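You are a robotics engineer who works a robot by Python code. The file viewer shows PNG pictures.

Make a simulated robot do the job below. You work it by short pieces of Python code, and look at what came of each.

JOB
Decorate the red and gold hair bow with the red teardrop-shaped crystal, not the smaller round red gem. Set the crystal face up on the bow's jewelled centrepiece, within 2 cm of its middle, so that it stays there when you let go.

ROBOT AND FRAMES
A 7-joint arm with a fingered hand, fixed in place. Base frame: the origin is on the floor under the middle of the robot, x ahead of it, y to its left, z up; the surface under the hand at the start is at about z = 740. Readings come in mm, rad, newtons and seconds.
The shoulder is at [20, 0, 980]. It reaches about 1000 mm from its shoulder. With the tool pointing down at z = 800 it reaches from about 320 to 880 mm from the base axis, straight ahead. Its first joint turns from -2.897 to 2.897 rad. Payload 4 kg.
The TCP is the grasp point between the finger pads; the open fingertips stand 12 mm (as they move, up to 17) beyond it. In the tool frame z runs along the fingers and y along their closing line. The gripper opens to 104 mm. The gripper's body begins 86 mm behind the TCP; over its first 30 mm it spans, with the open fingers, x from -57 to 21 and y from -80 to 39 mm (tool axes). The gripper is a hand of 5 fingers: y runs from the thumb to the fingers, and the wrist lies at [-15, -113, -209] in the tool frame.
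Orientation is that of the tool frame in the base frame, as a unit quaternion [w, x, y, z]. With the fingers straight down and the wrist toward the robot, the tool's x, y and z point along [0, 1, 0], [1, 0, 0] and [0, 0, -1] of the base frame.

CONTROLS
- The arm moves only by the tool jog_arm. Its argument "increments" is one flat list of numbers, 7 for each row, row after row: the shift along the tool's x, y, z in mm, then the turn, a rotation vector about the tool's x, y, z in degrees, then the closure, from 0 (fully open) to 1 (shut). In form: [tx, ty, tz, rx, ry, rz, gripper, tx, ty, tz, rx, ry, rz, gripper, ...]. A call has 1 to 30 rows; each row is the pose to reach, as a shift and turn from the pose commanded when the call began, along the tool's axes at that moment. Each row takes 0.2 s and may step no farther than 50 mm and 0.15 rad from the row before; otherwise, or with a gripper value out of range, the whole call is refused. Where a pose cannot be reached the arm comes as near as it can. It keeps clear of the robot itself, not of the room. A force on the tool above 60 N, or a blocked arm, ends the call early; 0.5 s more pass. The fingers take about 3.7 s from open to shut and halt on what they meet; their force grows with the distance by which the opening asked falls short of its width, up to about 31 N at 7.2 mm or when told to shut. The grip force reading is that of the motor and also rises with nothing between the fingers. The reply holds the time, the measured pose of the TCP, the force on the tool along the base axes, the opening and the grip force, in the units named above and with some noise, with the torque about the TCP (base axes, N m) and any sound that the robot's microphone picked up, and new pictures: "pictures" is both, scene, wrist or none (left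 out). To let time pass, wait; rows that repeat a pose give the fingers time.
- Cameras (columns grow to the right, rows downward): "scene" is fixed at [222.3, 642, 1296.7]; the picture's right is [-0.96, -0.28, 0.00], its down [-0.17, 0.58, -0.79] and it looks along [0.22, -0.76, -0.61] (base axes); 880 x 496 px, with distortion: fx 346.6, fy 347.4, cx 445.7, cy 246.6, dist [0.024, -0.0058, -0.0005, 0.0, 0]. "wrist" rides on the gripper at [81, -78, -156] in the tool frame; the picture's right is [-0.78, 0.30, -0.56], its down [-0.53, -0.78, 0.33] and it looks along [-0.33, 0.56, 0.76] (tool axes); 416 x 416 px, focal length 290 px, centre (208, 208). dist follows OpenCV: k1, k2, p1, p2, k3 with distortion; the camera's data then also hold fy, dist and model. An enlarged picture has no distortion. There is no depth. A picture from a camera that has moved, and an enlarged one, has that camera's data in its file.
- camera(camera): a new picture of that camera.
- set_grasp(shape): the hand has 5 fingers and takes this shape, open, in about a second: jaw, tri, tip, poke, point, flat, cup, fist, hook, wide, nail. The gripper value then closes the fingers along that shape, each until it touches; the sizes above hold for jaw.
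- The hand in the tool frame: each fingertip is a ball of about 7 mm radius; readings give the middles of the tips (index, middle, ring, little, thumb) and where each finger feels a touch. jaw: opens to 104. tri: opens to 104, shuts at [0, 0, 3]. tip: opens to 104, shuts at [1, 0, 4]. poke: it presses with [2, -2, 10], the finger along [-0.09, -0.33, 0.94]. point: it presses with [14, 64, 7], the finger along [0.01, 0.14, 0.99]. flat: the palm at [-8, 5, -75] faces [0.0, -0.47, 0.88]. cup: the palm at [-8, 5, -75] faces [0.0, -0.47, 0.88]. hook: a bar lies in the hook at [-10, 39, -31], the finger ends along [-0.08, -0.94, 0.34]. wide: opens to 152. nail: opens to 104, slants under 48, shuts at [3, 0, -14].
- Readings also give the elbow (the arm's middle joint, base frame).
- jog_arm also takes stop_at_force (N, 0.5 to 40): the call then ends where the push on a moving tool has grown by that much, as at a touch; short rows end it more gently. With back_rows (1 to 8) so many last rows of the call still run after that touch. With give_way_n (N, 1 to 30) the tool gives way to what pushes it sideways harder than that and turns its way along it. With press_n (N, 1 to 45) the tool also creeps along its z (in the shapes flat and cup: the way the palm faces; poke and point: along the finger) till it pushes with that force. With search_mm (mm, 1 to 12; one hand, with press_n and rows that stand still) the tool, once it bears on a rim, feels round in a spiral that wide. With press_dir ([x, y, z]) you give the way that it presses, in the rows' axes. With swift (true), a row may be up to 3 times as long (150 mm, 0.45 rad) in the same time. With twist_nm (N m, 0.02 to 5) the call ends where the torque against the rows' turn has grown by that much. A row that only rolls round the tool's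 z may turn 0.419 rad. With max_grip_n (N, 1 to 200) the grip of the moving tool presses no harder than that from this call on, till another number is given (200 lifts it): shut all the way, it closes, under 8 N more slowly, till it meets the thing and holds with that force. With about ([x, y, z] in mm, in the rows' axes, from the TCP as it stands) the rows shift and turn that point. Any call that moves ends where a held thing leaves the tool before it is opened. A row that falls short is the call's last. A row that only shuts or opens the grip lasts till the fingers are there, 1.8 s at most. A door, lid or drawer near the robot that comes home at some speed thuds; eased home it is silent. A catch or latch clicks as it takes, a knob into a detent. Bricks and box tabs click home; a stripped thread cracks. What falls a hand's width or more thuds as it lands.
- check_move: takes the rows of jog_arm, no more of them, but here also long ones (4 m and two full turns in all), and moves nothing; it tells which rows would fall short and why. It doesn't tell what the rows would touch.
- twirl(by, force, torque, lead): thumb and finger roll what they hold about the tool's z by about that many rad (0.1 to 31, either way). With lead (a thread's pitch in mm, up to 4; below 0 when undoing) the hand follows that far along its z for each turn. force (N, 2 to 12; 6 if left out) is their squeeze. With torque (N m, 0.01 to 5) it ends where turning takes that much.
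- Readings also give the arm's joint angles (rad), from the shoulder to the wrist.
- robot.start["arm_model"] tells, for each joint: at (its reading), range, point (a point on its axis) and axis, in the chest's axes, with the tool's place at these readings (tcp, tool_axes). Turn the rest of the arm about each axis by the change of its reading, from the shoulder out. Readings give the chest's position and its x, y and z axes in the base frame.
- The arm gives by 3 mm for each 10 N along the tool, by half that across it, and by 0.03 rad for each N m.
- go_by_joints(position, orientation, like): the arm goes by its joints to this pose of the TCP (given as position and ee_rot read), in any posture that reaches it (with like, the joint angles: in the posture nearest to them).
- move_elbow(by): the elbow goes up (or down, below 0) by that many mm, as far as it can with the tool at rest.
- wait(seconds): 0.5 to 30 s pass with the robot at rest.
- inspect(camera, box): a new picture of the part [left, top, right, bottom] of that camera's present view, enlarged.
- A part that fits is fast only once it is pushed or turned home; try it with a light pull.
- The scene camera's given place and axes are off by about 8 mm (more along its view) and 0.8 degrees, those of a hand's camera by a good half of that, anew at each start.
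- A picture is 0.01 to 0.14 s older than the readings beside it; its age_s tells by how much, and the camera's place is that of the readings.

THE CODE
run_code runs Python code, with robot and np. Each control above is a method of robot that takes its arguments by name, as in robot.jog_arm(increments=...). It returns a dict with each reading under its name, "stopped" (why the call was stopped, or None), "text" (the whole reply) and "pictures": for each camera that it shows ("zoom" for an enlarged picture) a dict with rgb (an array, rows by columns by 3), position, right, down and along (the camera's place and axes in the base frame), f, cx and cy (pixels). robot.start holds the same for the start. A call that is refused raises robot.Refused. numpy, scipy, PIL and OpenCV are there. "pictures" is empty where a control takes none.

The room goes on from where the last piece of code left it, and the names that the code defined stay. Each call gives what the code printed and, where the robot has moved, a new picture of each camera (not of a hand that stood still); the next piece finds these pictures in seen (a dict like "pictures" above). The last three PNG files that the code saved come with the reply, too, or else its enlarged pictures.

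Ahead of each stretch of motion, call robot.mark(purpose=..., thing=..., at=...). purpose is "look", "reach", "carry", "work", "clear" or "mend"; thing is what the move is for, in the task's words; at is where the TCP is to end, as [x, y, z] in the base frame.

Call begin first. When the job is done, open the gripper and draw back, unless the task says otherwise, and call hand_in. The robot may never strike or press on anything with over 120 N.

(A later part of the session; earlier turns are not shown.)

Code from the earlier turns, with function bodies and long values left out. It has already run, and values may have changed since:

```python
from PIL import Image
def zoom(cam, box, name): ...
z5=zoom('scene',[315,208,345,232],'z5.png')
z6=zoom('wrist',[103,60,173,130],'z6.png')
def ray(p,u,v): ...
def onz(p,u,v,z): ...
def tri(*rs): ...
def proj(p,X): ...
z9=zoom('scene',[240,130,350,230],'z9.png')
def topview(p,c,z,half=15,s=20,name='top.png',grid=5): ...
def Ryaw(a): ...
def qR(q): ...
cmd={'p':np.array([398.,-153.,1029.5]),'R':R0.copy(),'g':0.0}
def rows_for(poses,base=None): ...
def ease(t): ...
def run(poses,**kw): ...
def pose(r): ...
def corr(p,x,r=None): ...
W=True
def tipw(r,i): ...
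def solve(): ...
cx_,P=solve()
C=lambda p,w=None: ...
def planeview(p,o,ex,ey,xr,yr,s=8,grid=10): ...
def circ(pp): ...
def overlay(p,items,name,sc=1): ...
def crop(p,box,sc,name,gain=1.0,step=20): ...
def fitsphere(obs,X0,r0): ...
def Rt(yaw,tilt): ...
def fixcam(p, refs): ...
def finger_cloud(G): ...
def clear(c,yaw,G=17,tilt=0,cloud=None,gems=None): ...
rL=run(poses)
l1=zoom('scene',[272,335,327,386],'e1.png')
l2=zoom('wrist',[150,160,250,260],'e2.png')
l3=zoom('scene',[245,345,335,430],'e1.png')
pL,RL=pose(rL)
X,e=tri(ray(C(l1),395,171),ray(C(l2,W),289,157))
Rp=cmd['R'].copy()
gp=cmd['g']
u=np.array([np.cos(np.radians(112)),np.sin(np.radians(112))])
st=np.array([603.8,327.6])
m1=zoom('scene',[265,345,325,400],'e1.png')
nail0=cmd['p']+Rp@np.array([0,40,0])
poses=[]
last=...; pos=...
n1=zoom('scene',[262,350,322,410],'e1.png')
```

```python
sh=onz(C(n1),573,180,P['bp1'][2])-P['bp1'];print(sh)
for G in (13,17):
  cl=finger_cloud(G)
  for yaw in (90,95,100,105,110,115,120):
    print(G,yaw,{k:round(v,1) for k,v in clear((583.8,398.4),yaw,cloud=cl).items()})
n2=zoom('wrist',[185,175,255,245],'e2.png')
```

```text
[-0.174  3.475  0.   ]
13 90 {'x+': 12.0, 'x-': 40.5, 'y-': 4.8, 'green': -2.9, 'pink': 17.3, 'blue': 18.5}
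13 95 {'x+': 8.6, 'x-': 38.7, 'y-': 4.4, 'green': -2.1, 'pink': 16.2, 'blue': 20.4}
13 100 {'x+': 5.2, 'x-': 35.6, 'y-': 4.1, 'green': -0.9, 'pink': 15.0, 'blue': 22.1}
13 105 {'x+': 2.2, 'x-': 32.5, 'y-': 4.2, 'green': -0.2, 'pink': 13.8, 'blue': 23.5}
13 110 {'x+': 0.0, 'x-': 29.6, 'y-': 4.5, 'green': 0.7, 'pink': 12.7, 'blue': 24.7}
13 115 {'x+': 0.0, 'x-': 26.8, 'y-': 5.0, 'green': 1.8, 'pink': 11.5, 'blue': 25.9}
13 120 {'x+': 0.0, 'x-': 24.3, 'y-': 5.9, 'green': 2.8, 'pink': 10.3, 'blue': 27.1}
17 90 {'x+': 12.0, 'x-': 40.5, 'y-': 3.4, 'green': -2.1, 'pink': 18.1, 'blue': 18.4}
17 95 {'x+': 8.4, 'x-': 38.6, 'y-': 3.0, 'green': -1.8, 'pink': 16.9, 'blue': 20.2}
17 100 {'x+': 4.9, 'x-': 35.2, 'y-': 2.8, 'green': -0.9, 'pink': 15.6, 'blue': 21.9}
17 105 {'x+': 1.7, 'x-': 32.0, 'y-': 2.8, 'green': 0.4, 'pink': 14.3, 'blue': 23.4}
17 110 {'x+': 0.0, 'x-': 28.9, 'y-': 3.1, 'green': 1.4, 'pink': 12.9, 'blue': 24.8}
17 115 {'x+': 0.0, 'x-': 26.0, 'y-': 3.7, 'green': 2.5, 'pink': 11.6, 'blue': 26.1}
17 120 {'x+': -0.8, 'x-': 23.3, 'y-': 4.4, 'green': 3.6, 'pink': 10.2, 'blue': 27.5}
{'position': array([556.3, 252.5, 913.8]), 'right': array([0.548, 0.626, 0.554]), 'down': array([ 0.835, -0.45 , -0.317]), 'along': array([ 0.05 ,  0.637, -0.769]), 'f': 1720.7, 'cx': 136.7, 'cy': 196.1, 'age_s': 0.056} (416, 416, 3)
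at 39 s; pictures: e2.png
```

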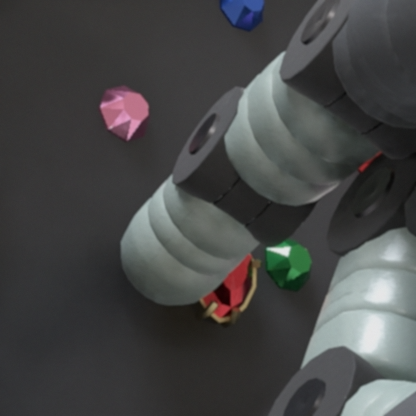

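```python
gc=onz(C(n1),325.5,319.5,747.4);print('green',gc)
def clear2(c,yaw,G):
    q=(Rt(yaw,0)@(finger_cloud(G)-[0,0,-6.0]).T).T+[c[0],c[1],744.4]
    dx=np.maximum(np.maximum(605.5-q[:,0],q[:,0]-606.5),0);dz=np.maximum(q[:,2]-752.6,0)
    w=(np.hypot(dx,dz)-0.9).min()
    t=np.linspace(0,6.283,24);G_=np.vstack([np.c_[gc[0]+r*np.cos(t),gc[1]+r*np.sin(t),z+0*t] for r,z in((4,744.9),(3,746.1),(1.9,747.4))])
    q2=q[q[:,2]<753]
    return round(w,1),round(np.linalg.norm(q2[:,None]-G_[None],axis=2).min(),1)
for yaw in (104,107,110,113,116):
    print(yaw,[clear2((583.8,398.4),yaw,G) for G in (20,16,10,5)])
```

```text
green [588.086 412.251 747.4  ]
104 [(2.9, 1.5), (3.2, 0.8), (3.8, 0.7), (4.3, 0.7)]
107 [(1.7, 2.1), (1.9, 1.5), (2.5, 0.9), (3.0, 1.1)]
110 [(1.3, 2.6), (1.3, 1.9), (1.6, 1.3), (2.0, 1.4)]
113 [(1.3, 3.2), (1.4, 2.5), (1.3, 1.9), (1.4, 1.8)]
116 [(1.3, 3.8), (1.3, 3.0), (1.3, 2.4), (1.3, 2.3)]
at 39 s; pictures: none, as the robot has not moved
```

```python
cen=np.array([583.9,398.4]); Rn=Rt(111,0)
tg=cen-(Rn@np.array([2.3,-0.6,0]))[:2]
robot.mark(purpose='reach',thing='red teardrop-shaped crystal',at=[float(tg[0]),float(tg[1]),748])
p0=cmd['p'].copy()
run([(p0+[0,-0.5,dz],cmd['R'],gp) for dz in (3,9,14)])
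r=robot.set_grasp(shape='nail')
p0=cmd['p'].copy(); gn=1-20.5/104; N=21;poses=[]
for i in range(1,N+1):
    s=ease(min(1,i/15)); sz=ease(np.clip((i-14)/7,0,1))
    poses.append((np.r_[p0[:2]+(tg-p0[:2])*s,p0[2]+(748-p0[2])*sz],Rt(117-6*s,1-s),gn*min(1,i/14)))
rO=run(poses,max_grip_n=5)
o1=zoom('scene',[262,350,322,410],'e1.png')
o2=zoom('wrist',[155,195,255,315],'e2.png')
```

```text
t: 40.0
position: [594.6, 355.2, 771.1]
ee_rot: [0.004, -0.235, 0.972, -0.007]
force: [0.4, 0.2, -0.9]
wrist_torque: [0.02, -0.01, 0.0]
finger_gap: 55.6
finger_force: 0.0
shape: tip
fingertips: [[0.2, 34.5, 3.7], [-8.8, -3.9, -46.5], [-24.4, -6.6, -56.0], [-36.2, -8.3, -61.6], [0.4, -35.9, 2.7]]
joint angles: [-0.496, 1.147, -0.246, 0.866, 0.883, 1.335, -1.969]
elbow: [322.9, 163.2, 1132.4]
joints allow a turn about the tool's z of: [3.84, -0.698]
chest position: [-0.4, 0.1, 980.7]
chest axes: [[1.0, 0.0, 0.0], [0.0, 1.0, 0.0], [0.0, 0.0, 1.0]]
t: 45.6
position: [585.6, 399.0, 749.5]
ee_rot: [0.001, -0.184, 0.983, 0.0]
force: [0.5, -0.4, 0.0]
wrist_torque: [-0.03, -0.03, 0.01]
finger_gap: 21.1
finger_force: 0.0
shape: nail
fingertips: [[3.2, 18.8, -14.1], [-8.8, -3.9, -46.5], [-24.8, -6.8, -55.4], [-36.2, -8.3, -61.6], [3.2, -18.5, -14.4]]
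joint angles: [-0.539, 1.175, -0.216, 0.873, 0.918, 1.216, -1.874]
elbow: [322.7, 178.4, 1126.6]
joints allow a turn about the tool's z of: [3.491, -0.698]
chest position: [-0.4, 0.1, 980.7]
chest axes: [[1.0, 0.0, 0.0], [0.0, 1.0, 0.0], [0.0, 0.0, 1.0]]
{'position': array([ 222.3,  642. , 1296.7]), 'right': array([-0.96, -0.28,  0.  ]), 'down': array([-0.17 ,  0.583, -0.794]), 'along': array([ 0.222, -0.763, -0.608]), 'f': 2895.3, 'cx': 1714.4, 'cy': -855.6, 'age_s': 0.033} (497, 880, 3)
{'position': array([537.2, 296.5, 905. ]), 'right': array([0.613, 0.558, 0.559]), 'down': array([ 0.782, -0.528, -0.331]), 'along': array([ 0.111,  0.64 , -0.76 ]), 'f': 1003.7, 'cx': 218.4, 'cy': 45.1, 'age_s': 0.051} (416, 416, 3)
at 46 s; pictures: scene, wrist, e1.png, e2.png
```

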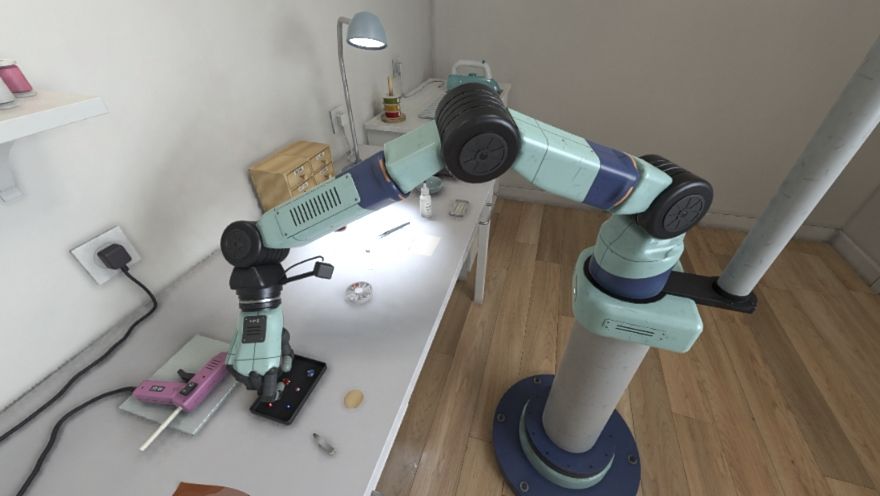

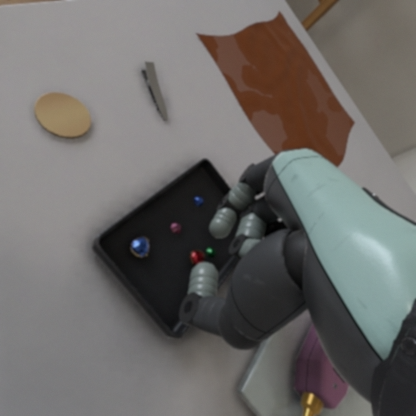

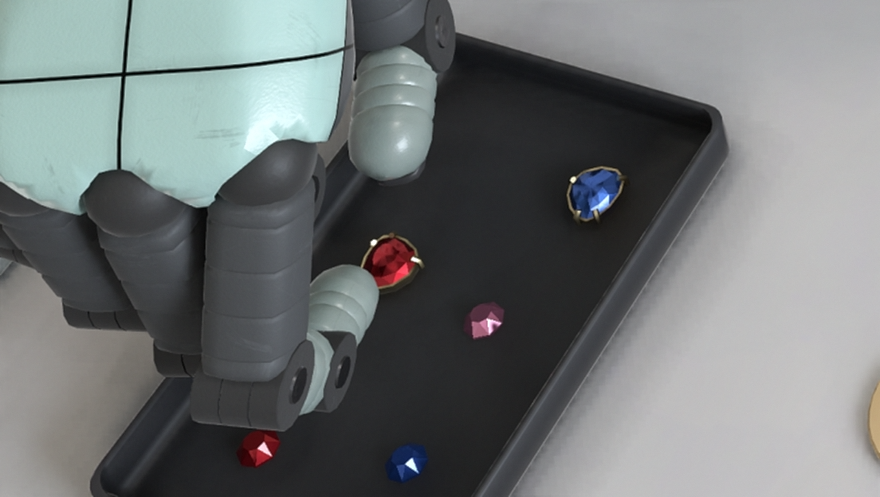

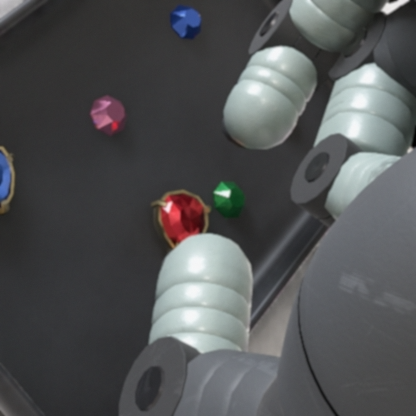

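```python
s_=C(o1)
rp4=onz(s_,415.5,260,748.4); rp2=onz(s_,373.5,243,748.4); pk=onz(s_,482,313,747.2)
w_=fixcam(C(o2,W),[(rp4,(160,203)),(pk,(107,108)),(gc,(227,191))])
I=fitsphere([(s_,[(318,276),(333,267),(350,265),(368,273),(378,291),(377,309)]),(w_,[(226,100),(223,117),(231,137),(258,149),(278,144),(292,129)])],tipw(rO,0),7)
T=fitsphere([(s_,[(349,140),(352,160),(366,175),(386,181),(418,167),(431,145)]),(w_,[(158,272),(168,252),(188,237),(210,234),(235,243),(250,266)])],tipw(rO,4),8)
print(I,tipw(rO,0));print(T,tipw(rO,4))
i1_=topview(s_,[584,398],747.3,half=12,s=20,name=None); i2_=topview(w_,[584,398],747.3,half=12,s=20,name=None)
Image.fromarray(np.hstack([i1_,i2_])).save('t1.png')
c3=np.r_[cen,747.3]
print('I',Rn.T@(I[0][:3]-c3),'T',Rn.T@(T[0][:3]-c3))
print('readings I',Rn.T@(tipw(rO,0)-c3),'T',Rn.T@(tipw(rO,4)-c3))
```

```text
shift [-15.779   0.721]
(array([576.328, 416.238, 765.372,   7.132]), 0.7003440852621665) [575.789 415.365 763.587]
(array([588.867, 382.416, 766.388,   7.846]), 0.6018075848871556) [589.28 380.59 763.9 ]
I [  0.677  19.367 -18.072] T [  1.091 -16.702 -19.088]
readings I [  1.493  18.744 -16.287] T [  1.36  -18.555 -16.6  ]
at 46 s; pictures: t1.png
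```

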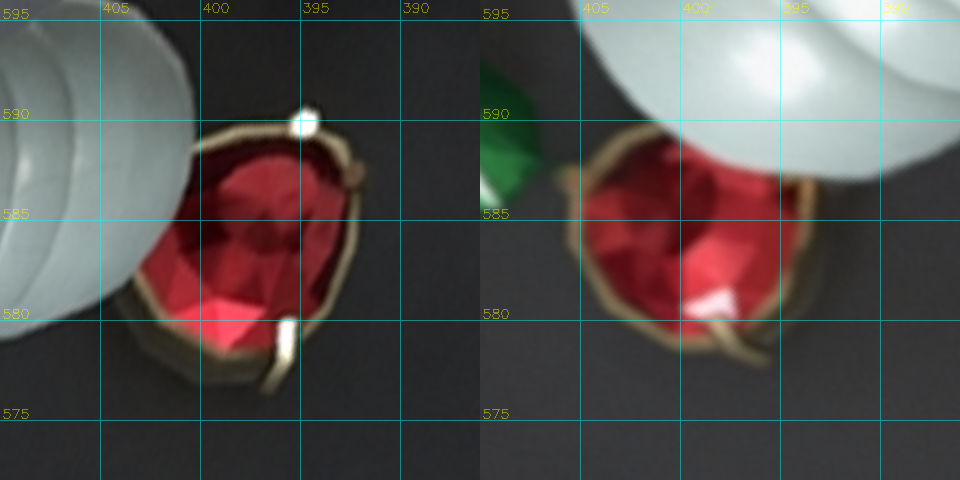

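```python
p0=cmd['p'].copy(); xy=p0[:2]+(Rn@np.array([-1.0,-0.3,0]))[:2]
robot.mark(purpose='reach',thing='red teardrop-shaped crystal',at=[float(xy[0]),float(xy[1]),736.7])
zs=[746.5,744,741.5,739.8,738.6,737.8,737.1,736.5,735.9,735.3,734.7,734.1,733.5]
rP=run([(np.r_[xy,z],Rn,gn) for z in zs],stop_at_force=2.5)
p1_=zoom('scene',[268,362,312,402],'e1.png')
p2_=zoom('wrist',[165,200,265,320],'e2.png')
```

```text
t: 48.1
position: [587.2, 400.4, 739.8]
ee_rot: [0.002, -0.184, 0.983, -0.001]
force: [-0.3, 0.3, 0.5]
wrist_torque: [-0.04, -0.03, 0.0]
finger_gap: 21.1
finger_force: 0.0
shape: nail
fingertips: [[3.2, 18.8, -14.1], [-8.8, -3.9, -46.5], [-24.8, -6.8, -55.4], [-36.2, -8.3, -61.6], [1.7, -19.2, -14.8]]
touch: [-, -, -, -, [-5.1, -42.1, -13.1]]
joint angles: [-0.538, 1.194, -0.211, 0.864, 0.916, 1.206, -1.878]
elbow: [321.2, 180.2, 1120.5]
joints allow a turn about the tool's z of: [3.491, -0.524]
chest position: [-0.4, 0.1, 980.7]
chest axes: [[1.0, 0.0, 0.0], [0.0, 1.0, 0.0], [0.0, 0.0, 1.0]]
stopped in row 10: the force on the tool changed by as much as was asked; the commanded pose now lies on the row's line, as far along as the tool got
{'position': array([ 222.3,  642. , 1296.7]), 'right': array([-0.96, -0.28,  0.  ]), 'down': array([-0.17 ,  0.583, -0.794]), 'along': array([ 0.222, -0.763, -0.608]), 'f': 4345.8, 'cx': 2377.4, 'cy': -1433.2, 'age_s': 0.043} (497, 880, 3)
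{'position': array([537.3, 297.8, 895.5]), 'right': array([0.613, 0.558, 0.559]), 'down': array([ 0.782, -0.529, -0.33 ]), 'along': array([ 0.111,  0.639, -0.761]), 'f': 1003.7, 'cx': 183.7, 'cy': 27.7, 'age_s': 0.027} (416, 416, 3)
at 48 s; pictures: scene, wrist, e1.png, e2.png
```

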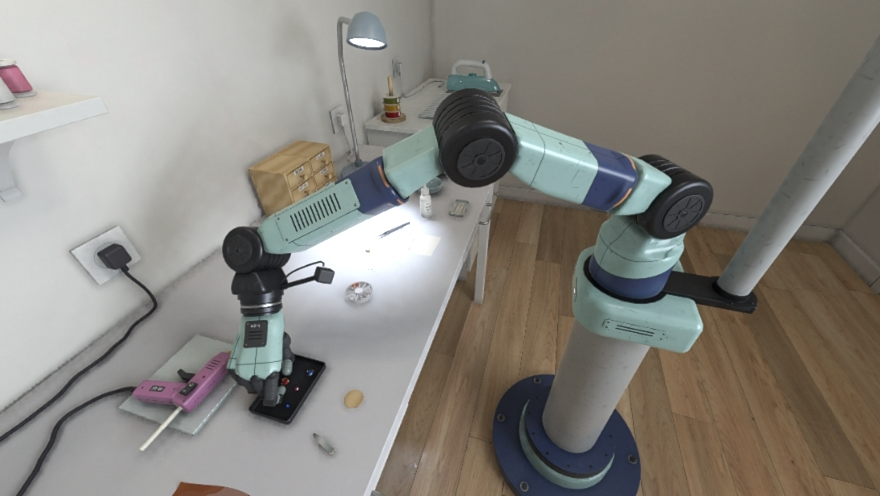

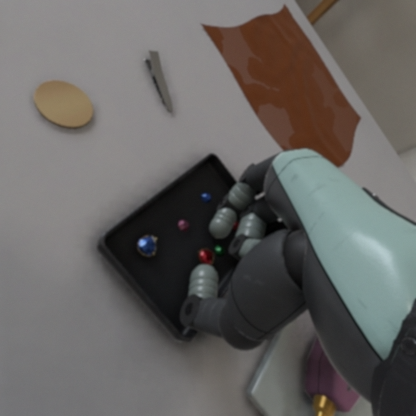

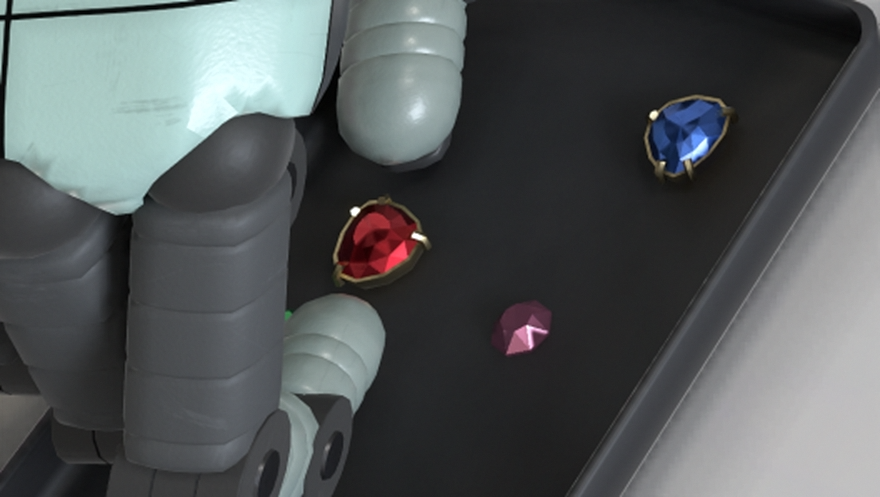

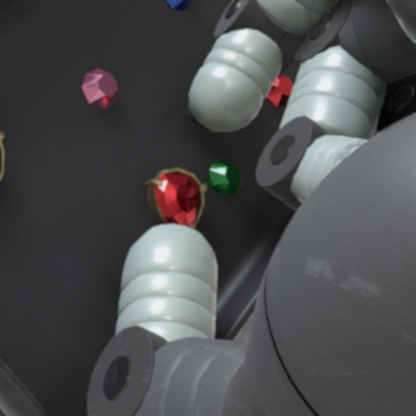

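```python
cmd['p']=np.array([586.6,400.1,739.4])
xy=np.array([585.3,399.3]); Rn=Rt(107,0); g14=1-14/104
robot.mark(purpose='reach',thing='red teardrop-shaped crystal',at=[585.3,399.3,736.7])
poses=[(np.array([586.2,399.9,740.4]),Rt(110,0),gn+0.03),(np.r_[xy,740.4],Rt(107.5,0),g14),(np.r_[xy,740],Rn,g14)]
poses+=[(np.r_[xy,z],Rn,g14) for z in (739,738.2,737.5,736.9,736.3,735.7,735.1,734.5,734)]
rQ=run(poses,stop_at_force=2.5)
q1=zoom('scene',[268,362,312,402],'e1.png')
q2=zoom('wrist',[165,200,265,320],'e2.png')
```

```text
t: 50.9
position: [586.6, 399.0, 734.4]
ee_rot: [0.002, -0.151, 0.989, 0.0]
force: [0.4, -1.0, 2.9]
wrist_torque: [0.04, 0.02, -0.02]
finger_gap: 14.3
finger_force: 0.0
shape: nail
fingertips: [[2.8, 13.9, -14.8], [-8.8, -3.9, -46.5], [-24.8, -6.8, -55.4], [-36.2, -8.3, -61.6], [3.1, -15.2, -14.5]]
touch: [[6.5, 17.9, -7.8], -, -, -, [1.3, -12.4, -7.0]]
joint angles: [-0.539, 1.173, -0.208, 0.916, 0.939, 1.143, -1.857]
elbow: [320.8, 182.6, 1127.4]
joints allow a turn about the tool's z of: [3.491, -0.698]
chest position: [-0.5, 0.1, 980.7]
chest axes: [[1.0, 0.0, 0.0001], [0.0, 1.0, 0.0], [-0.0001, 0.0, 1.0]]
{'position': array([ 222.3,  642. , 1296.7]), 'right': array([-0.96, -0.28,  0.  ]), 'down': array([-0.17 ,  0.583, -0.794]), 'along': array([ 0.222, -0.763, -0.608]), 'f': 4345.8, 'cx': 2377.4, 'cy': -1433.2, 'age_s': 0.052} (497, 880, 3)
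{'position': array([530.4, 301.7, 890.4]), 'right': array([0.65 , 0.512, 0.561]), 'down': array([ 0.743, -0.583, -0.328]), 'along': array([ 0.159,  0.631, -0.76 ]), 'f': 1003.7, 'cx': 183.7, 'cy': 27.7, 'age_s': 0.037} (416, 416, 3)
at 51 s; pictures: scene, wrist, e1.png, e2.png
```

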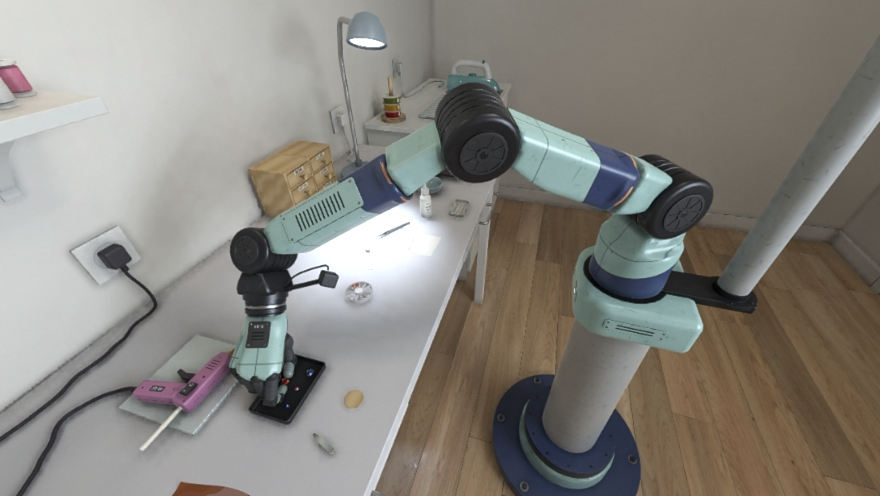

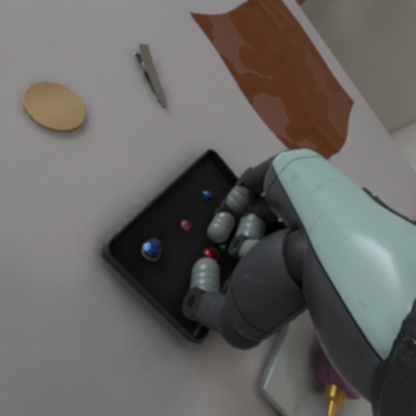

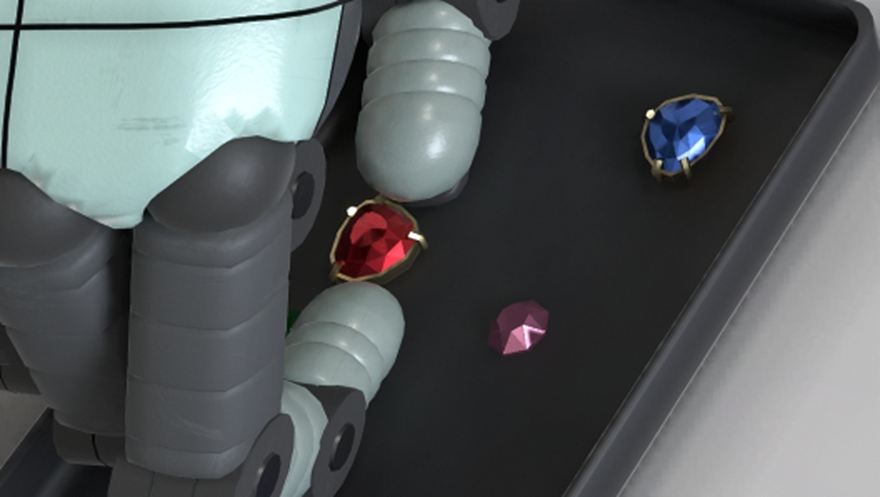

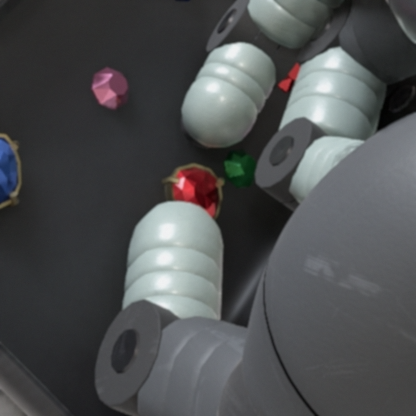

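```python
s_=C(q1)
rp4=onz(s_,414,237,748.4); rp2=onz(s_,351,211,748.4); pk=onz(s_,514,316,747.2)
cen=np.array([583.9,398.4])+(rp2-onz(C(o1),373.5,243,748.4))[:2]+[0.2,-0.3]
w_=fixcam(C(q2,W),[(rp4,(173,178)),(pk,(110,80))])
I=fitsphere([(s_,[(320,295),(340,284),(365,282),(390,292),(404,318),(401,343)]),(w_,[(184,98),(181,116),(189,135),(216,148),(236,143),(251,128)])],tipw(rQ,0),7)
T=fitsphere([(s_,[(356,140),(360,168),(380,192),(412,201),(450,190),(477,152)]),(w_,[(130,240),(140,219),(160,204),(182,201),(207,210),(222,234)])],tipw(rQ,4),8)
c3=np.r_[cen,747.3];print(cen,I,T)
print('I',Rn.T@(I[0][:3]-c3),'T',Rn.T@(T[0][:3]-c3))
print('readings I',Rn.T@(tipw(rQ,0)-c3),'T',Rn.T@(tipw(rQ,4)-c3))
print('nail corner',Rn.T@(onz(s_,459,197,745)-c3))
print('green',Rn.T@(onz(w_,241,161,747.4)-c3))
```

```text
shift [-8.59  -3.693]
[586.381 398.016] (array([578.73 , 412.481, 750.801,   6.999]), 0.628373166303744) (array([587.144, 385.07 , 752.05 ,   7.87 ]), 0.6497454433500511)
I [ 3.087 16.07  -3.501] T [  3.056 -12.604  -4.75 ]
readings I [ 2.449 14.767 -1.88 ] T [  2.564 -14.334  -1.597]
nail corner [ 8.726 -8.086  2.3  ]
green [-7.555 11.875 -0.1  ]
at 51 s; pictures: none, as the robot has not moved
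```

```python
p0=cmd['p'].copy(); p1=p0+Rn@np.array([-2.2,-0.4,0]); Rn=Rt(103.5,0)
robot.mark(purpose='reach',thing='red teardrop-shaped crystal',at=[float(v) for v in p1])
poses=[(p0+[0,0,2.2],Rt(107,0),g14),(p0+(p1-p0)*0.4+[0,0,2.6],Rt(104.8,0),g14),(p1+[0,0,2.6],Rn,g14),(p1+[0,0,1.6],Rn,g14),(p1+[0,0,0.7],Rn,g14),(p1,Rn,g14)]
rR=run(poses)
r1=zoom('scene',[268,362,312,402],'e1.png')
r2=zoom('wrist',[165,200,265,320],'e2.png')
```

```text
t: 52.4
position: [589.0, 400.3, 735.1]
ee_rot: [0.002, -0.119, 0.993, 0.001]
force: [0.0, 0.8, 3.5]
wrist_torque: [0.03, 0.01, 0.0]
finger_gap: 14.0
finger_force: 0.2
shape: nail
fingertips: [[2.8, 13.9, -14.8], [-8.8, -3.9, -46.5], [-24.8, -6.8, -55.4], [-36.2, -8.3, -61.6], [3.1, -15.2, -14.5]]
touch: [[6.0, 11.8, -6.5], -, -, -, -]
joint angles: [-0.543, 1.159, -0.206, 0.946, 0.956, 1.1, -1.824]
elbow: [320.1, 179.3, 1132.8]
joints allow a turn about the tool's z of: [3.316, -0.698]
chest position: [-0.5, 0.1, 980.7]
chest axes: [[1.0, 0.0, 0.0001], [0.0, 1.0, 0.0], [-0.0001, 0.0, 1.0]]
{'position': array([ 222.3,  642. , 1296.7]), 'right': array([-0.96, -0.28,  0.  ]), 'down': array([-0.17 ,  0.583, -0.794]), 'along': array([ 0.222, -0.763, -0.608]), 'f': 4345.8, 'cx': 2377.4, 'cy': -1433.2, 'age_s': 0.038} (497, 880, 3)
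{'position': array([527.7, 304.2, 890.2]), 'right': array([0.681, 0.47 , 0.561]), 'down': array([ 0.706, -0.625, -0.333]), 'along': array([ 0.195,  0.623, -0.758]), 'f': 1003.7, 'cx': 183.7, 'cy': 27.7, 'age_s': 0.056} (416, 416, 3)
at 53 s; pictures: scene, wrist, e1.png, e2.png
```

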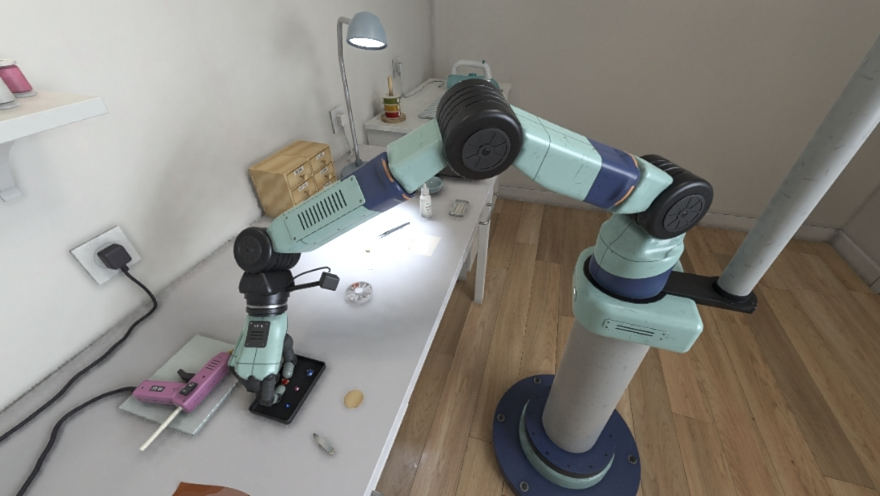

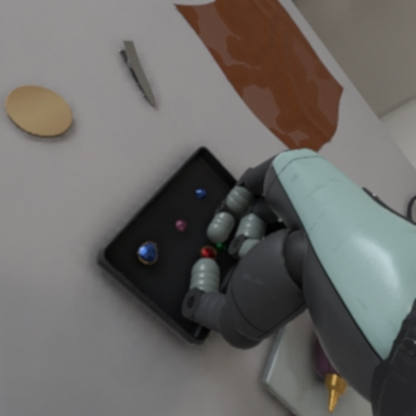

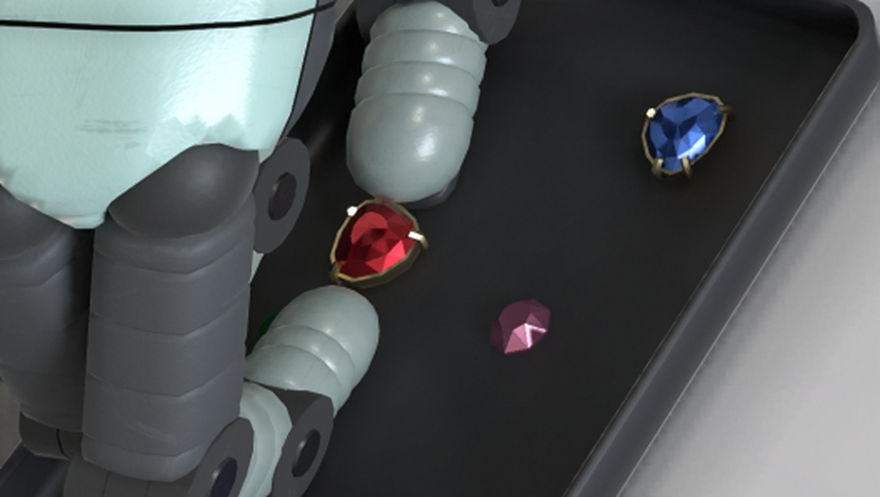

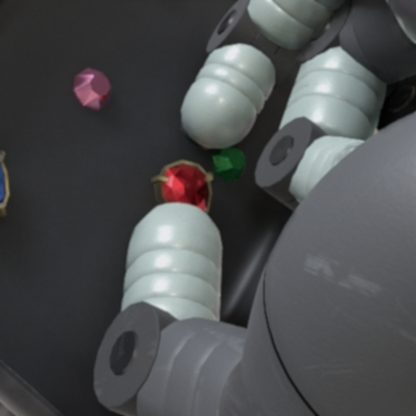

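```python
rS=run([(cmd['p'],Rn,1.0)],max_grip_n=5,press_n=3)
s1=zoom('scene',[268,362,312,402],'e1.png')
s2=zoom('wrist',[175,215,245,295],'e2.png')
```

```text
t: 54.0
position: [589.0, 400.0, 734.7]
ee_rot: [0.002, -0.119, 0.993, 0.001]
force: [-0.3, 0.3, 2.6]
wrist_torque: [0.05, 0.04, -0.05]
finger_gap: 8.0
finger_force: 4.9
shape: nail
fingertips: [[3.2, 10.2, -14.7], [-8.4, -4.1, -53.4], [-25.3, -7.9, -60.7], [-36.1, -7.7, -67.1], [2.6, -11.5, -16.0]]
touch: [[1.7, 4.7, -9.8], -, -, -, [0.3, -7.4, -9.6]]
joint angles: [-0.543, 1.161, -0.206, 0.946, 0.955, 1.1, -1.824]
elbow: [320.1, 179.3, 1132.8]
joints allow a turn about the tool's z of: [3.316, -0.698]
chest position: [-0.5, 0.1, 980.7]
chest axes: [[1.0, 0.0, 0.0001], [0.0, 1.0, 0.0], [-0.0001, 0.0, 1.0]]
{'position': array([ 222.3,  642. , 1296.7]), 'right': array([-0.96, -0.28,  0.  ]), 'down': array([-0.17 ,  0.583, -0.794]), 'along': array([ 0.222, -0.763, -0.608]), 'f': 4345.8, 'cx': 2377.4, 'cy': -1433.2, 'age_s': 0.051} (497, 880, 3)
{'position': array([527.6, 304.4, 890. ]), 'right': array([0.681, 0.471, 0.561]), 'down': array([ 0.706, -0.626, -0.332]), 'along': array([ 0.195,  0.622, -0.759]), 'f': 1505.6, 'cx': 197.6, 'cy': -36.4, 'age_s': 0.036} (416, 416, 3)
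at 54 s; pictures: scene, wrist, e1.png, e2.png
```

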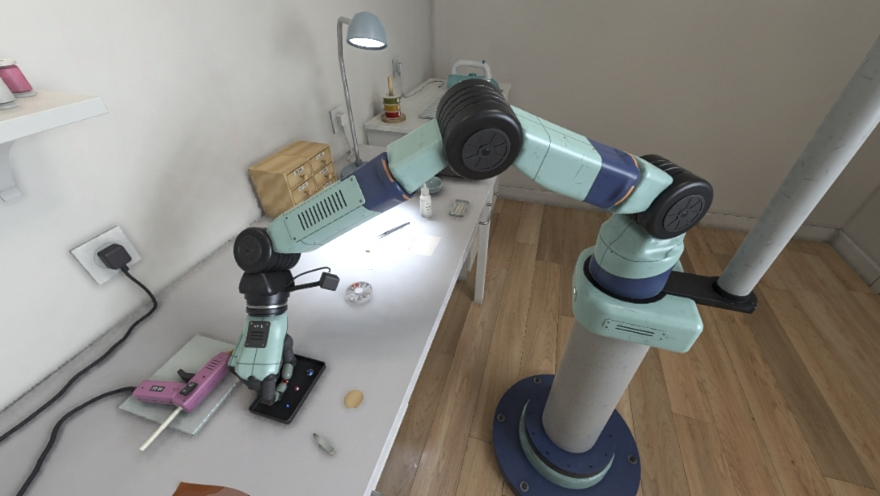

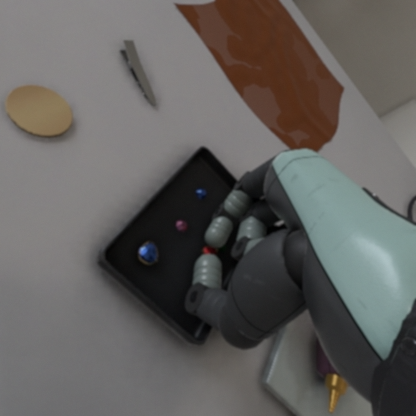

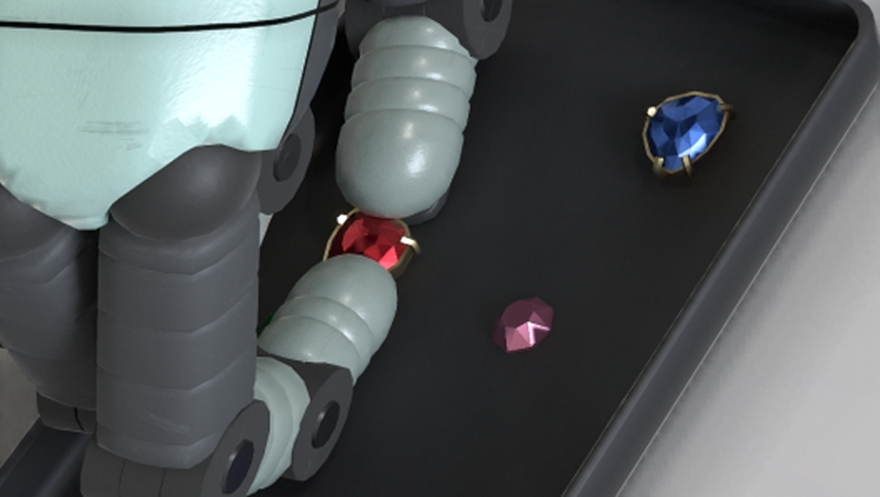

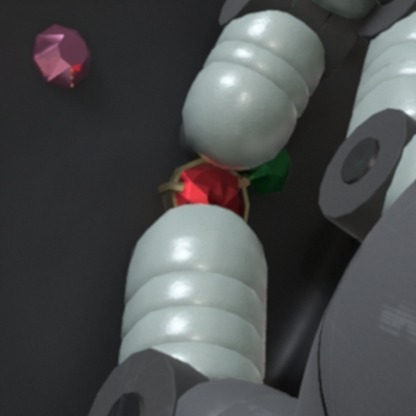

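```python
cmd['p']=np.array([588.6,399.9,734.0])
robot.mark(purpose='carry',thing='red teardrop-shaped crystal',at=[588.6,399.9,746])
p0=cmd['p'].copy()
rT=run([(p0+[0,0,dz],Rn,1.0) for dz in (2,7,12)])
t1=zoom('scene',[262,356,306,396],'e1.png')
t2=zoom('wrist',[175,215,245,295],'e2.png')
```

```text
t: 55.0
position: [588.0, 400.1, 745.5]
ee_rot: [0.002, -0.12, 0.993, 0.0]
force: [0.4, 0.3, 1.1]
wrist_torque: [-0.03, 0.0, 0.04]
finger_gap: 6.7
finger_force: 4.5
shape: nail
fingertips: [[3.2, 10.2, -14.7], [-7.8, -3.5, -57.2], [-25.7, -4.6, -63.7], [-37.0, -6.8, -69.3], [1.8, -11.3, -15.0]]
touch: [[2.0, 5.2, -9.2], -, -, -, [0.1, -6.6, -7.7]]
joint angles: [-0.543, 1.143, -0.208, 0.949, 0.948, 1.11, -1.813]
elbow: [316.3, 179.6, 1137.1]
joints allow a turn about the tool's z of: [3.316, -0.698]
chest position: [-0.4, 0.1, 980.7]
chest axes: [[1.0, 0.0, 0.0], [0.0, 1.0, 0.0], [0.0, 0.0, 1.0]]
{'position': array([ 222.3,  642. , 1296.7]), 'right': array([-0.96, -0.28,  0.  ]), 'down': array([-0.17 ,  0.583, -0.794]), 'along': array([ 0.222, -0.763, -0.608]), 'f': 4337.1, 'cx': 2448.0, 'cy': -1355.4, 'age_s': 0.031} (497, 880, 3)
{'position': array([526.6, 305.1, 901.5]), 'right': array([0.681, 0.471, 0.56 ]), 'down': array([ 0.705, -0.628, -0.33 ]), 'along': array([ 0.196,  0.62 , -0.76 ]), 'f': 1505.6, 'cx': 197.6, 'cy': -36.4, 'age_s': 0.049} (416, 416, 3)
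at 55 s; pictures: scene, wrist, e1.png, e2.png
```

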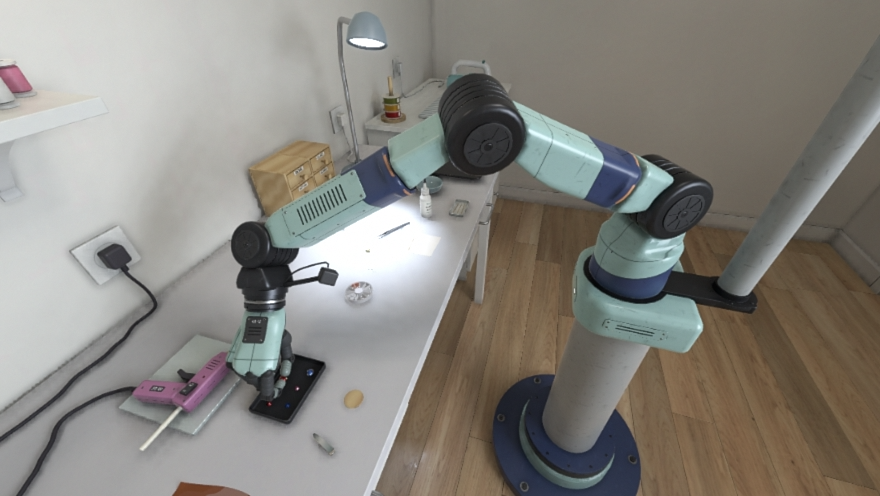

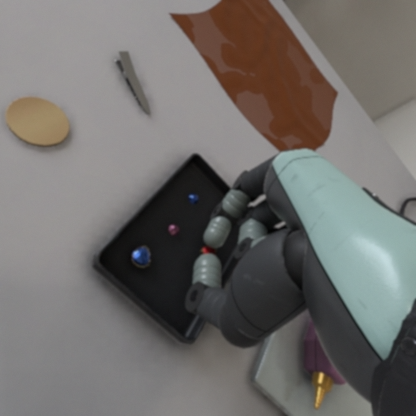

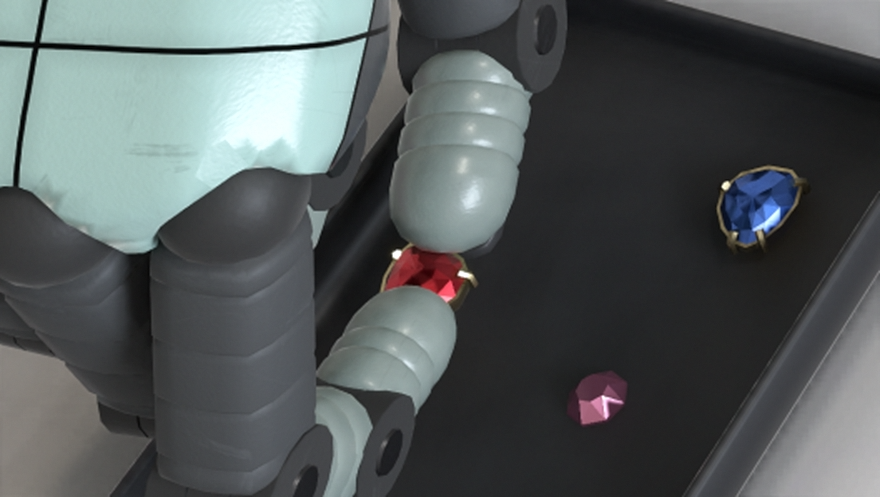

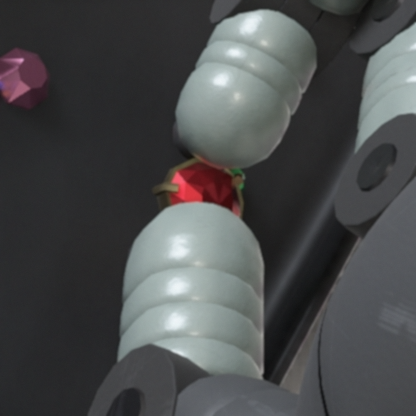

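```python
i1_=topview(C(z5),P['bow'],764,half=28,s=9,name=None); i2_=topview(C(z6,W),P['bow'],764,half=28,s=9,name=None)
Image.fromarray(np.hstack([i1_,i2_])).save('t1.png')
print('box',[onz(C(z9),*q,741.5) for q in [(462,457),(655,288)]])
print('bow',P['bow'])
pT,RT=pose(rT)
w_=C(t2,W); s_=C(t1)
for n,a,b in [('rp4',(464,274),(170,187))]:
    X,e=tri(ray(s_,*a),ray(w_,*b));print(n,X,RT.T@(X-pT),e)
```

```text
box [array([864.979, -41.097, 741.5  ]), array([ 863.828, -253.244,  741.5  ])]
bow [771.593 -45.719 763.927]
rp4 [580.585 396.434 757.546] [  8.027  -1.8   -12.077] [array([0.4, 0.1, 0.2]), array([-0.4, -0.1, -0.2])]
at 55 s; pictures: t1.png
```

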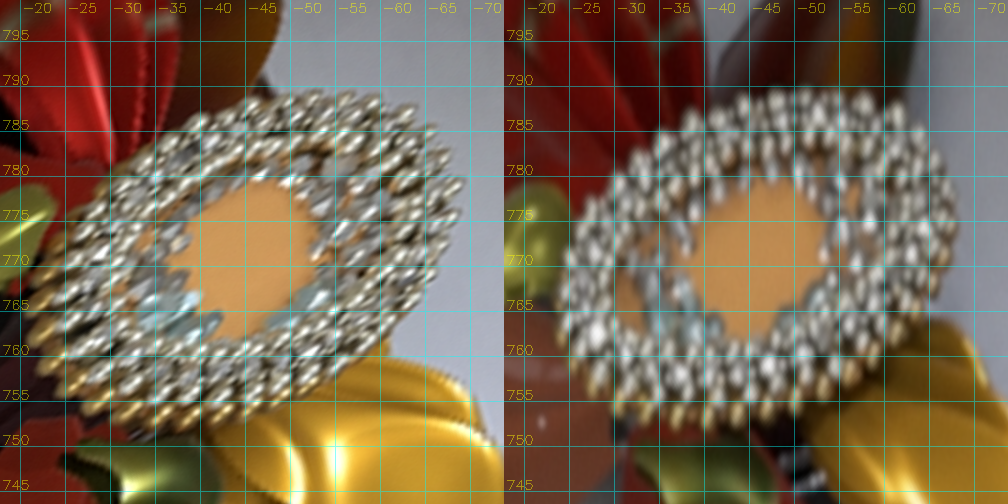

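```python
Rb=Rt(25,0); off=np.array([1.8,-0.7,-7.3]); bow=np.array([770.5,-45.0,763.0])
p3=bow-Rb@off+[0,0,15]
p0=cmd['p'].copy(); p1=p0+[0,0,90]; p2=p3+[-15,40,75]
N=27;poses=[]
for i in range(1,N+1):
    s=ease(i/N)
    p=(1-s)**3*p0+3*(1-s)**2*s*p1+3*(1-s)*s*s*p2+s**3*p3
    f=np.linalg.norm((p-p0)[:2])/np.linalg.norm((p3-p0)[:2])
    poses.append((p,Rt(103.5+(25-103.5)*f,0),1.0))
print(p3,max(np.linalg.norm(poses[i+1][0]-poses[i][0]) for i in range(N-1)))
ck=robot.check_move(increments=rows_for(poses))['text'];print(ck)
if ck.startswith('every row'):
    robot.mark(purpose='carry',thing='red teardrop-shaped crystal',at=[float(v) for v in p3])
    rU=run(poses)
    u1=zoom('scene',[308,200,350,234],'e1.png')
    u2=zoom('wrist',[160,205,250,305],'e2.png')
```

```text
[771.895 -46.336 770.7  ] 38.39540150836565
every row is in reach
fingertips at the last pose, as now bent (base frame): [[779.0, -39.0, 784.0], [773.0, -55.0, 827.0], [778.0, -71.0, 834.0], [782.0, -83.0, 839.0], [760.0, -50.0, 785.0]]
t: 60.8
position: [770.9, -46.5, 771.9]
ee_rot: [0.001, 0.536, 0.844, 0.001]
force: [-0.2, -0.1, 0.1]
wrist_torque: [0.01, 0.0, -0.01]
finger_gap: 5.7
finger_force: 2.9
shape: nail
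fingertips: [[3.5, 8.7, -14.5], [-8.1, -3.4, -54.0], [-24.5, -6.3, -62.3], [-35.6, -6.9, -66.3], [3.0, -11.6, -15.2]]
touch: [[2.3, 3.9, -8.2], -, -, -, [1.5, -5.6, -8.7]]
joint angles: [-0.068, 1.115, -0.494, 1.014, 1.187, 0.775, -1.258]
elbow: [360.1, 20.2, 1148.0]
joints allow a turn about the tool's z of: [2.094, -0.873]
chest position: [-0.4, 0.1, 980.7]
chest axes: [[1.0, 0.0, 0.0], [0.0, 1.0, 0.0], [0.0, 0.0, 1.0]]
{'position': array([ 222.3,  642. , 1296.7]), 'right': array([-0.96, -0.28,  0.  ]), 'down': array([-0.17 ,  0.583, -0.794]), 'along': array([ 0.222, -0.763, -0.608]), 'f': 5094.0, 'cx': 2149.7, 'cy': 681.5, 'age_s': 0.046} (497, 880, 3)
{'position': array([666. ,  -5.5, 926.7]), 'right': array([ 0.598, -0.576,  0.558]), 'down': array([-0.475, -0.815, -0.332]), 'along': array([ 0.645, -0.067, -0.761]), 'f': 1204.5, 'cx': 220.5, 'cy': 12.5, 'age_s': 0.031} (416, 416, 3)
at 61 s; pictures: scene, wrist, e1.png, e2.png
```

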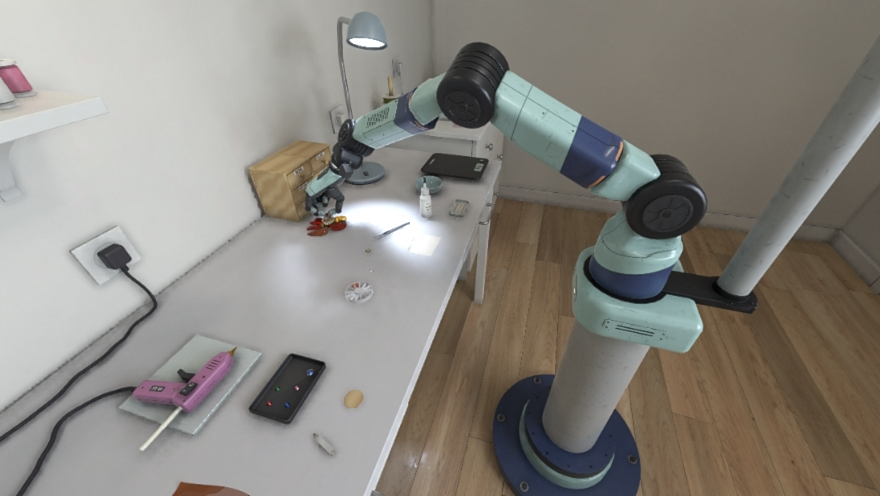

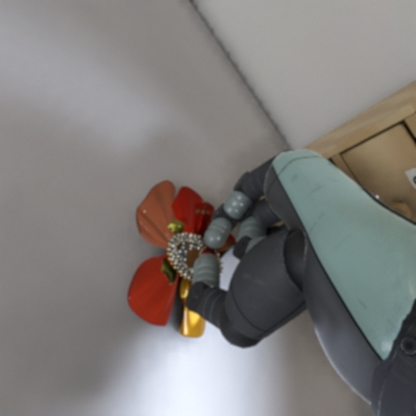

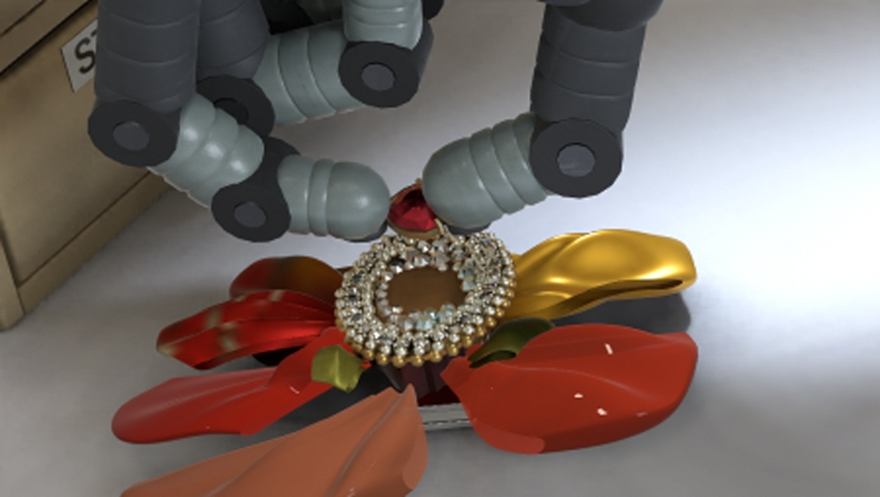

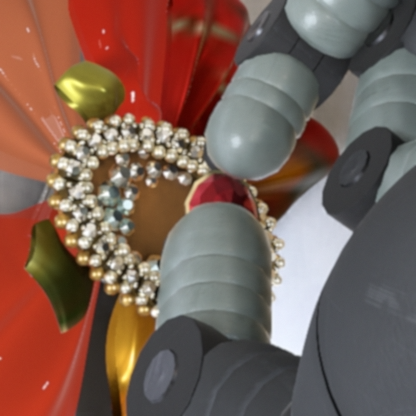

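```python
s_=C(u1); w_=C(u2,W)
Xc,e=tri(ray(s_,417,211),ray(w_,222,208));print('crystal',Xc,e)
Xb,e=tri(ray(s_,424,294),ray(w_,170,218));print('flat',Xb,e)
print(proj(s_,[770.5,-45,764]),proj(w_,[770.5,-45,764]))
print('ring centre',tri(ray(s_,425,296),ray(w_,166,215)))
print('leaf',tri(ray(s_,337,367),ray(w_,89,91)),tri(ray(C(z5),313,331),ray(C(z6,W),184,137)))
```

```text
crystal [767.315 -43.735 782.824] [array([0.1, 0. , 0.1]), array([-0.1, -0. , -0.1])]
flat [770.443 -43.472 764.05 ] [array([-0.1, -0. , -0.1]), array([0.1, 0. , 0.1])]
(427.284458783286, 289.606937708782) (174.8040014818942, 226.12367834490493)
ring centre (array([769.804, -42.611, 764.323]), [array([-0.3, -0.1, -0.1]), array([0.3, 0.1, 0.1])])
leaf (array([773.228, -18.455, 762.954]), [array([0.2, 0.1, 0.1]), array([-0.2, -0.1, -0.1])]) (array([774.669, -19.764, 761.765]), [array([-0.1,  0. , -0.1]), array([ 0.1, -0. ,  0.1])])
at 61 s; pictures: none, as the robot has not moved
```

```python
p0=cmd['p'].copy(); xy=p0[:2]+[2.7,0.2]
robot.mark(purpose='carry',thing='red teardrop-shaped crystal',at=[float(xy[0]),float(xy[1]),755.0])
zs=[769,765.5,762,759.5,758,757,756.2,755.5,754.9,754.3,753.7,753.1,752.5]
poses=[(np.r_[p0[:2]+(xy-p0[:2])*min(1,(i+1)/2),z],Rb,1.0) for i,z in enumerate(zs)]
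rV=run(poses,stop_at_force=2.0)
v1=zoom('scene',[308,204,350,236],'e1.png')
v2=zoom('wrist',[165,205,255,305],'e2.png')
```

```text
t: 63.2
position: [775.7, -47.2, 755.8]
ee_rot: [0.001, 0.536, 0.844, 0.001]
force: [-0.4, 0.5, 0.8]
wrist_torque: [0.03, -0.05, -0.01]
finger_gap: 5.9
finger_force: 3.1
shape: nail
fingertips: [[3.5, 8.7, -14.5], [-8.1, -3.4, -54.0], [-24.5, -6.3, -62.3], [-35.6, -6.9, -66.3], [3.0, -11.6, -15.2]]
touch: [[3.1, 5.0, -8.3], -, -, -, [2.9, -7.1, -7.7]]
joint angles: [-0.059, 1.143, -0.478, 0.998, 1.192, 0.759, -1.267]
elbow: [363.7, 19.7, 1137.0]
joints allow a turn about the tool's z of: [2.094, -0.873]
chest position: [-0.4, 0.1, 980.7]
chest axes: [[1.0, 0.0, 0.0], [0.0, 1.0, 0.0], [0.0, 0.0, 1.0]]
stopped in row 10: the force on the tool changed by as much as was asked; the commanded pose now lies on the row's line, as far along as the tool got
{'position': array([ 222.3,  642. , 1296.7]), 'right': array([-0.96, -0.28,  0.  ]), 'down': array([-0.17 ,  0.583, -0.794]), 'along': array([ 0.222, -0.763, -0.608]), 'f': 5413.2, 'cx': 2256.8, 'cy': 661.8, 'age_s': 0.043} (497, 880, 3)
{'position': array([671. ,  -7.1, 911.5]), 'right': array([ 0.597, -0.576,  0.559]), 'down': array([-0.475, -0.815, -0.332]), 'along': array([ 0.646, -0.068, -0.76 ]), 'f': 1204.5, 'cx': 199.7, 'cy': 12.5, 'age_s': 0.027} (416, 416, 3)
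at 63 s; pictures: scene, wrist, e1.png, e2.png
```

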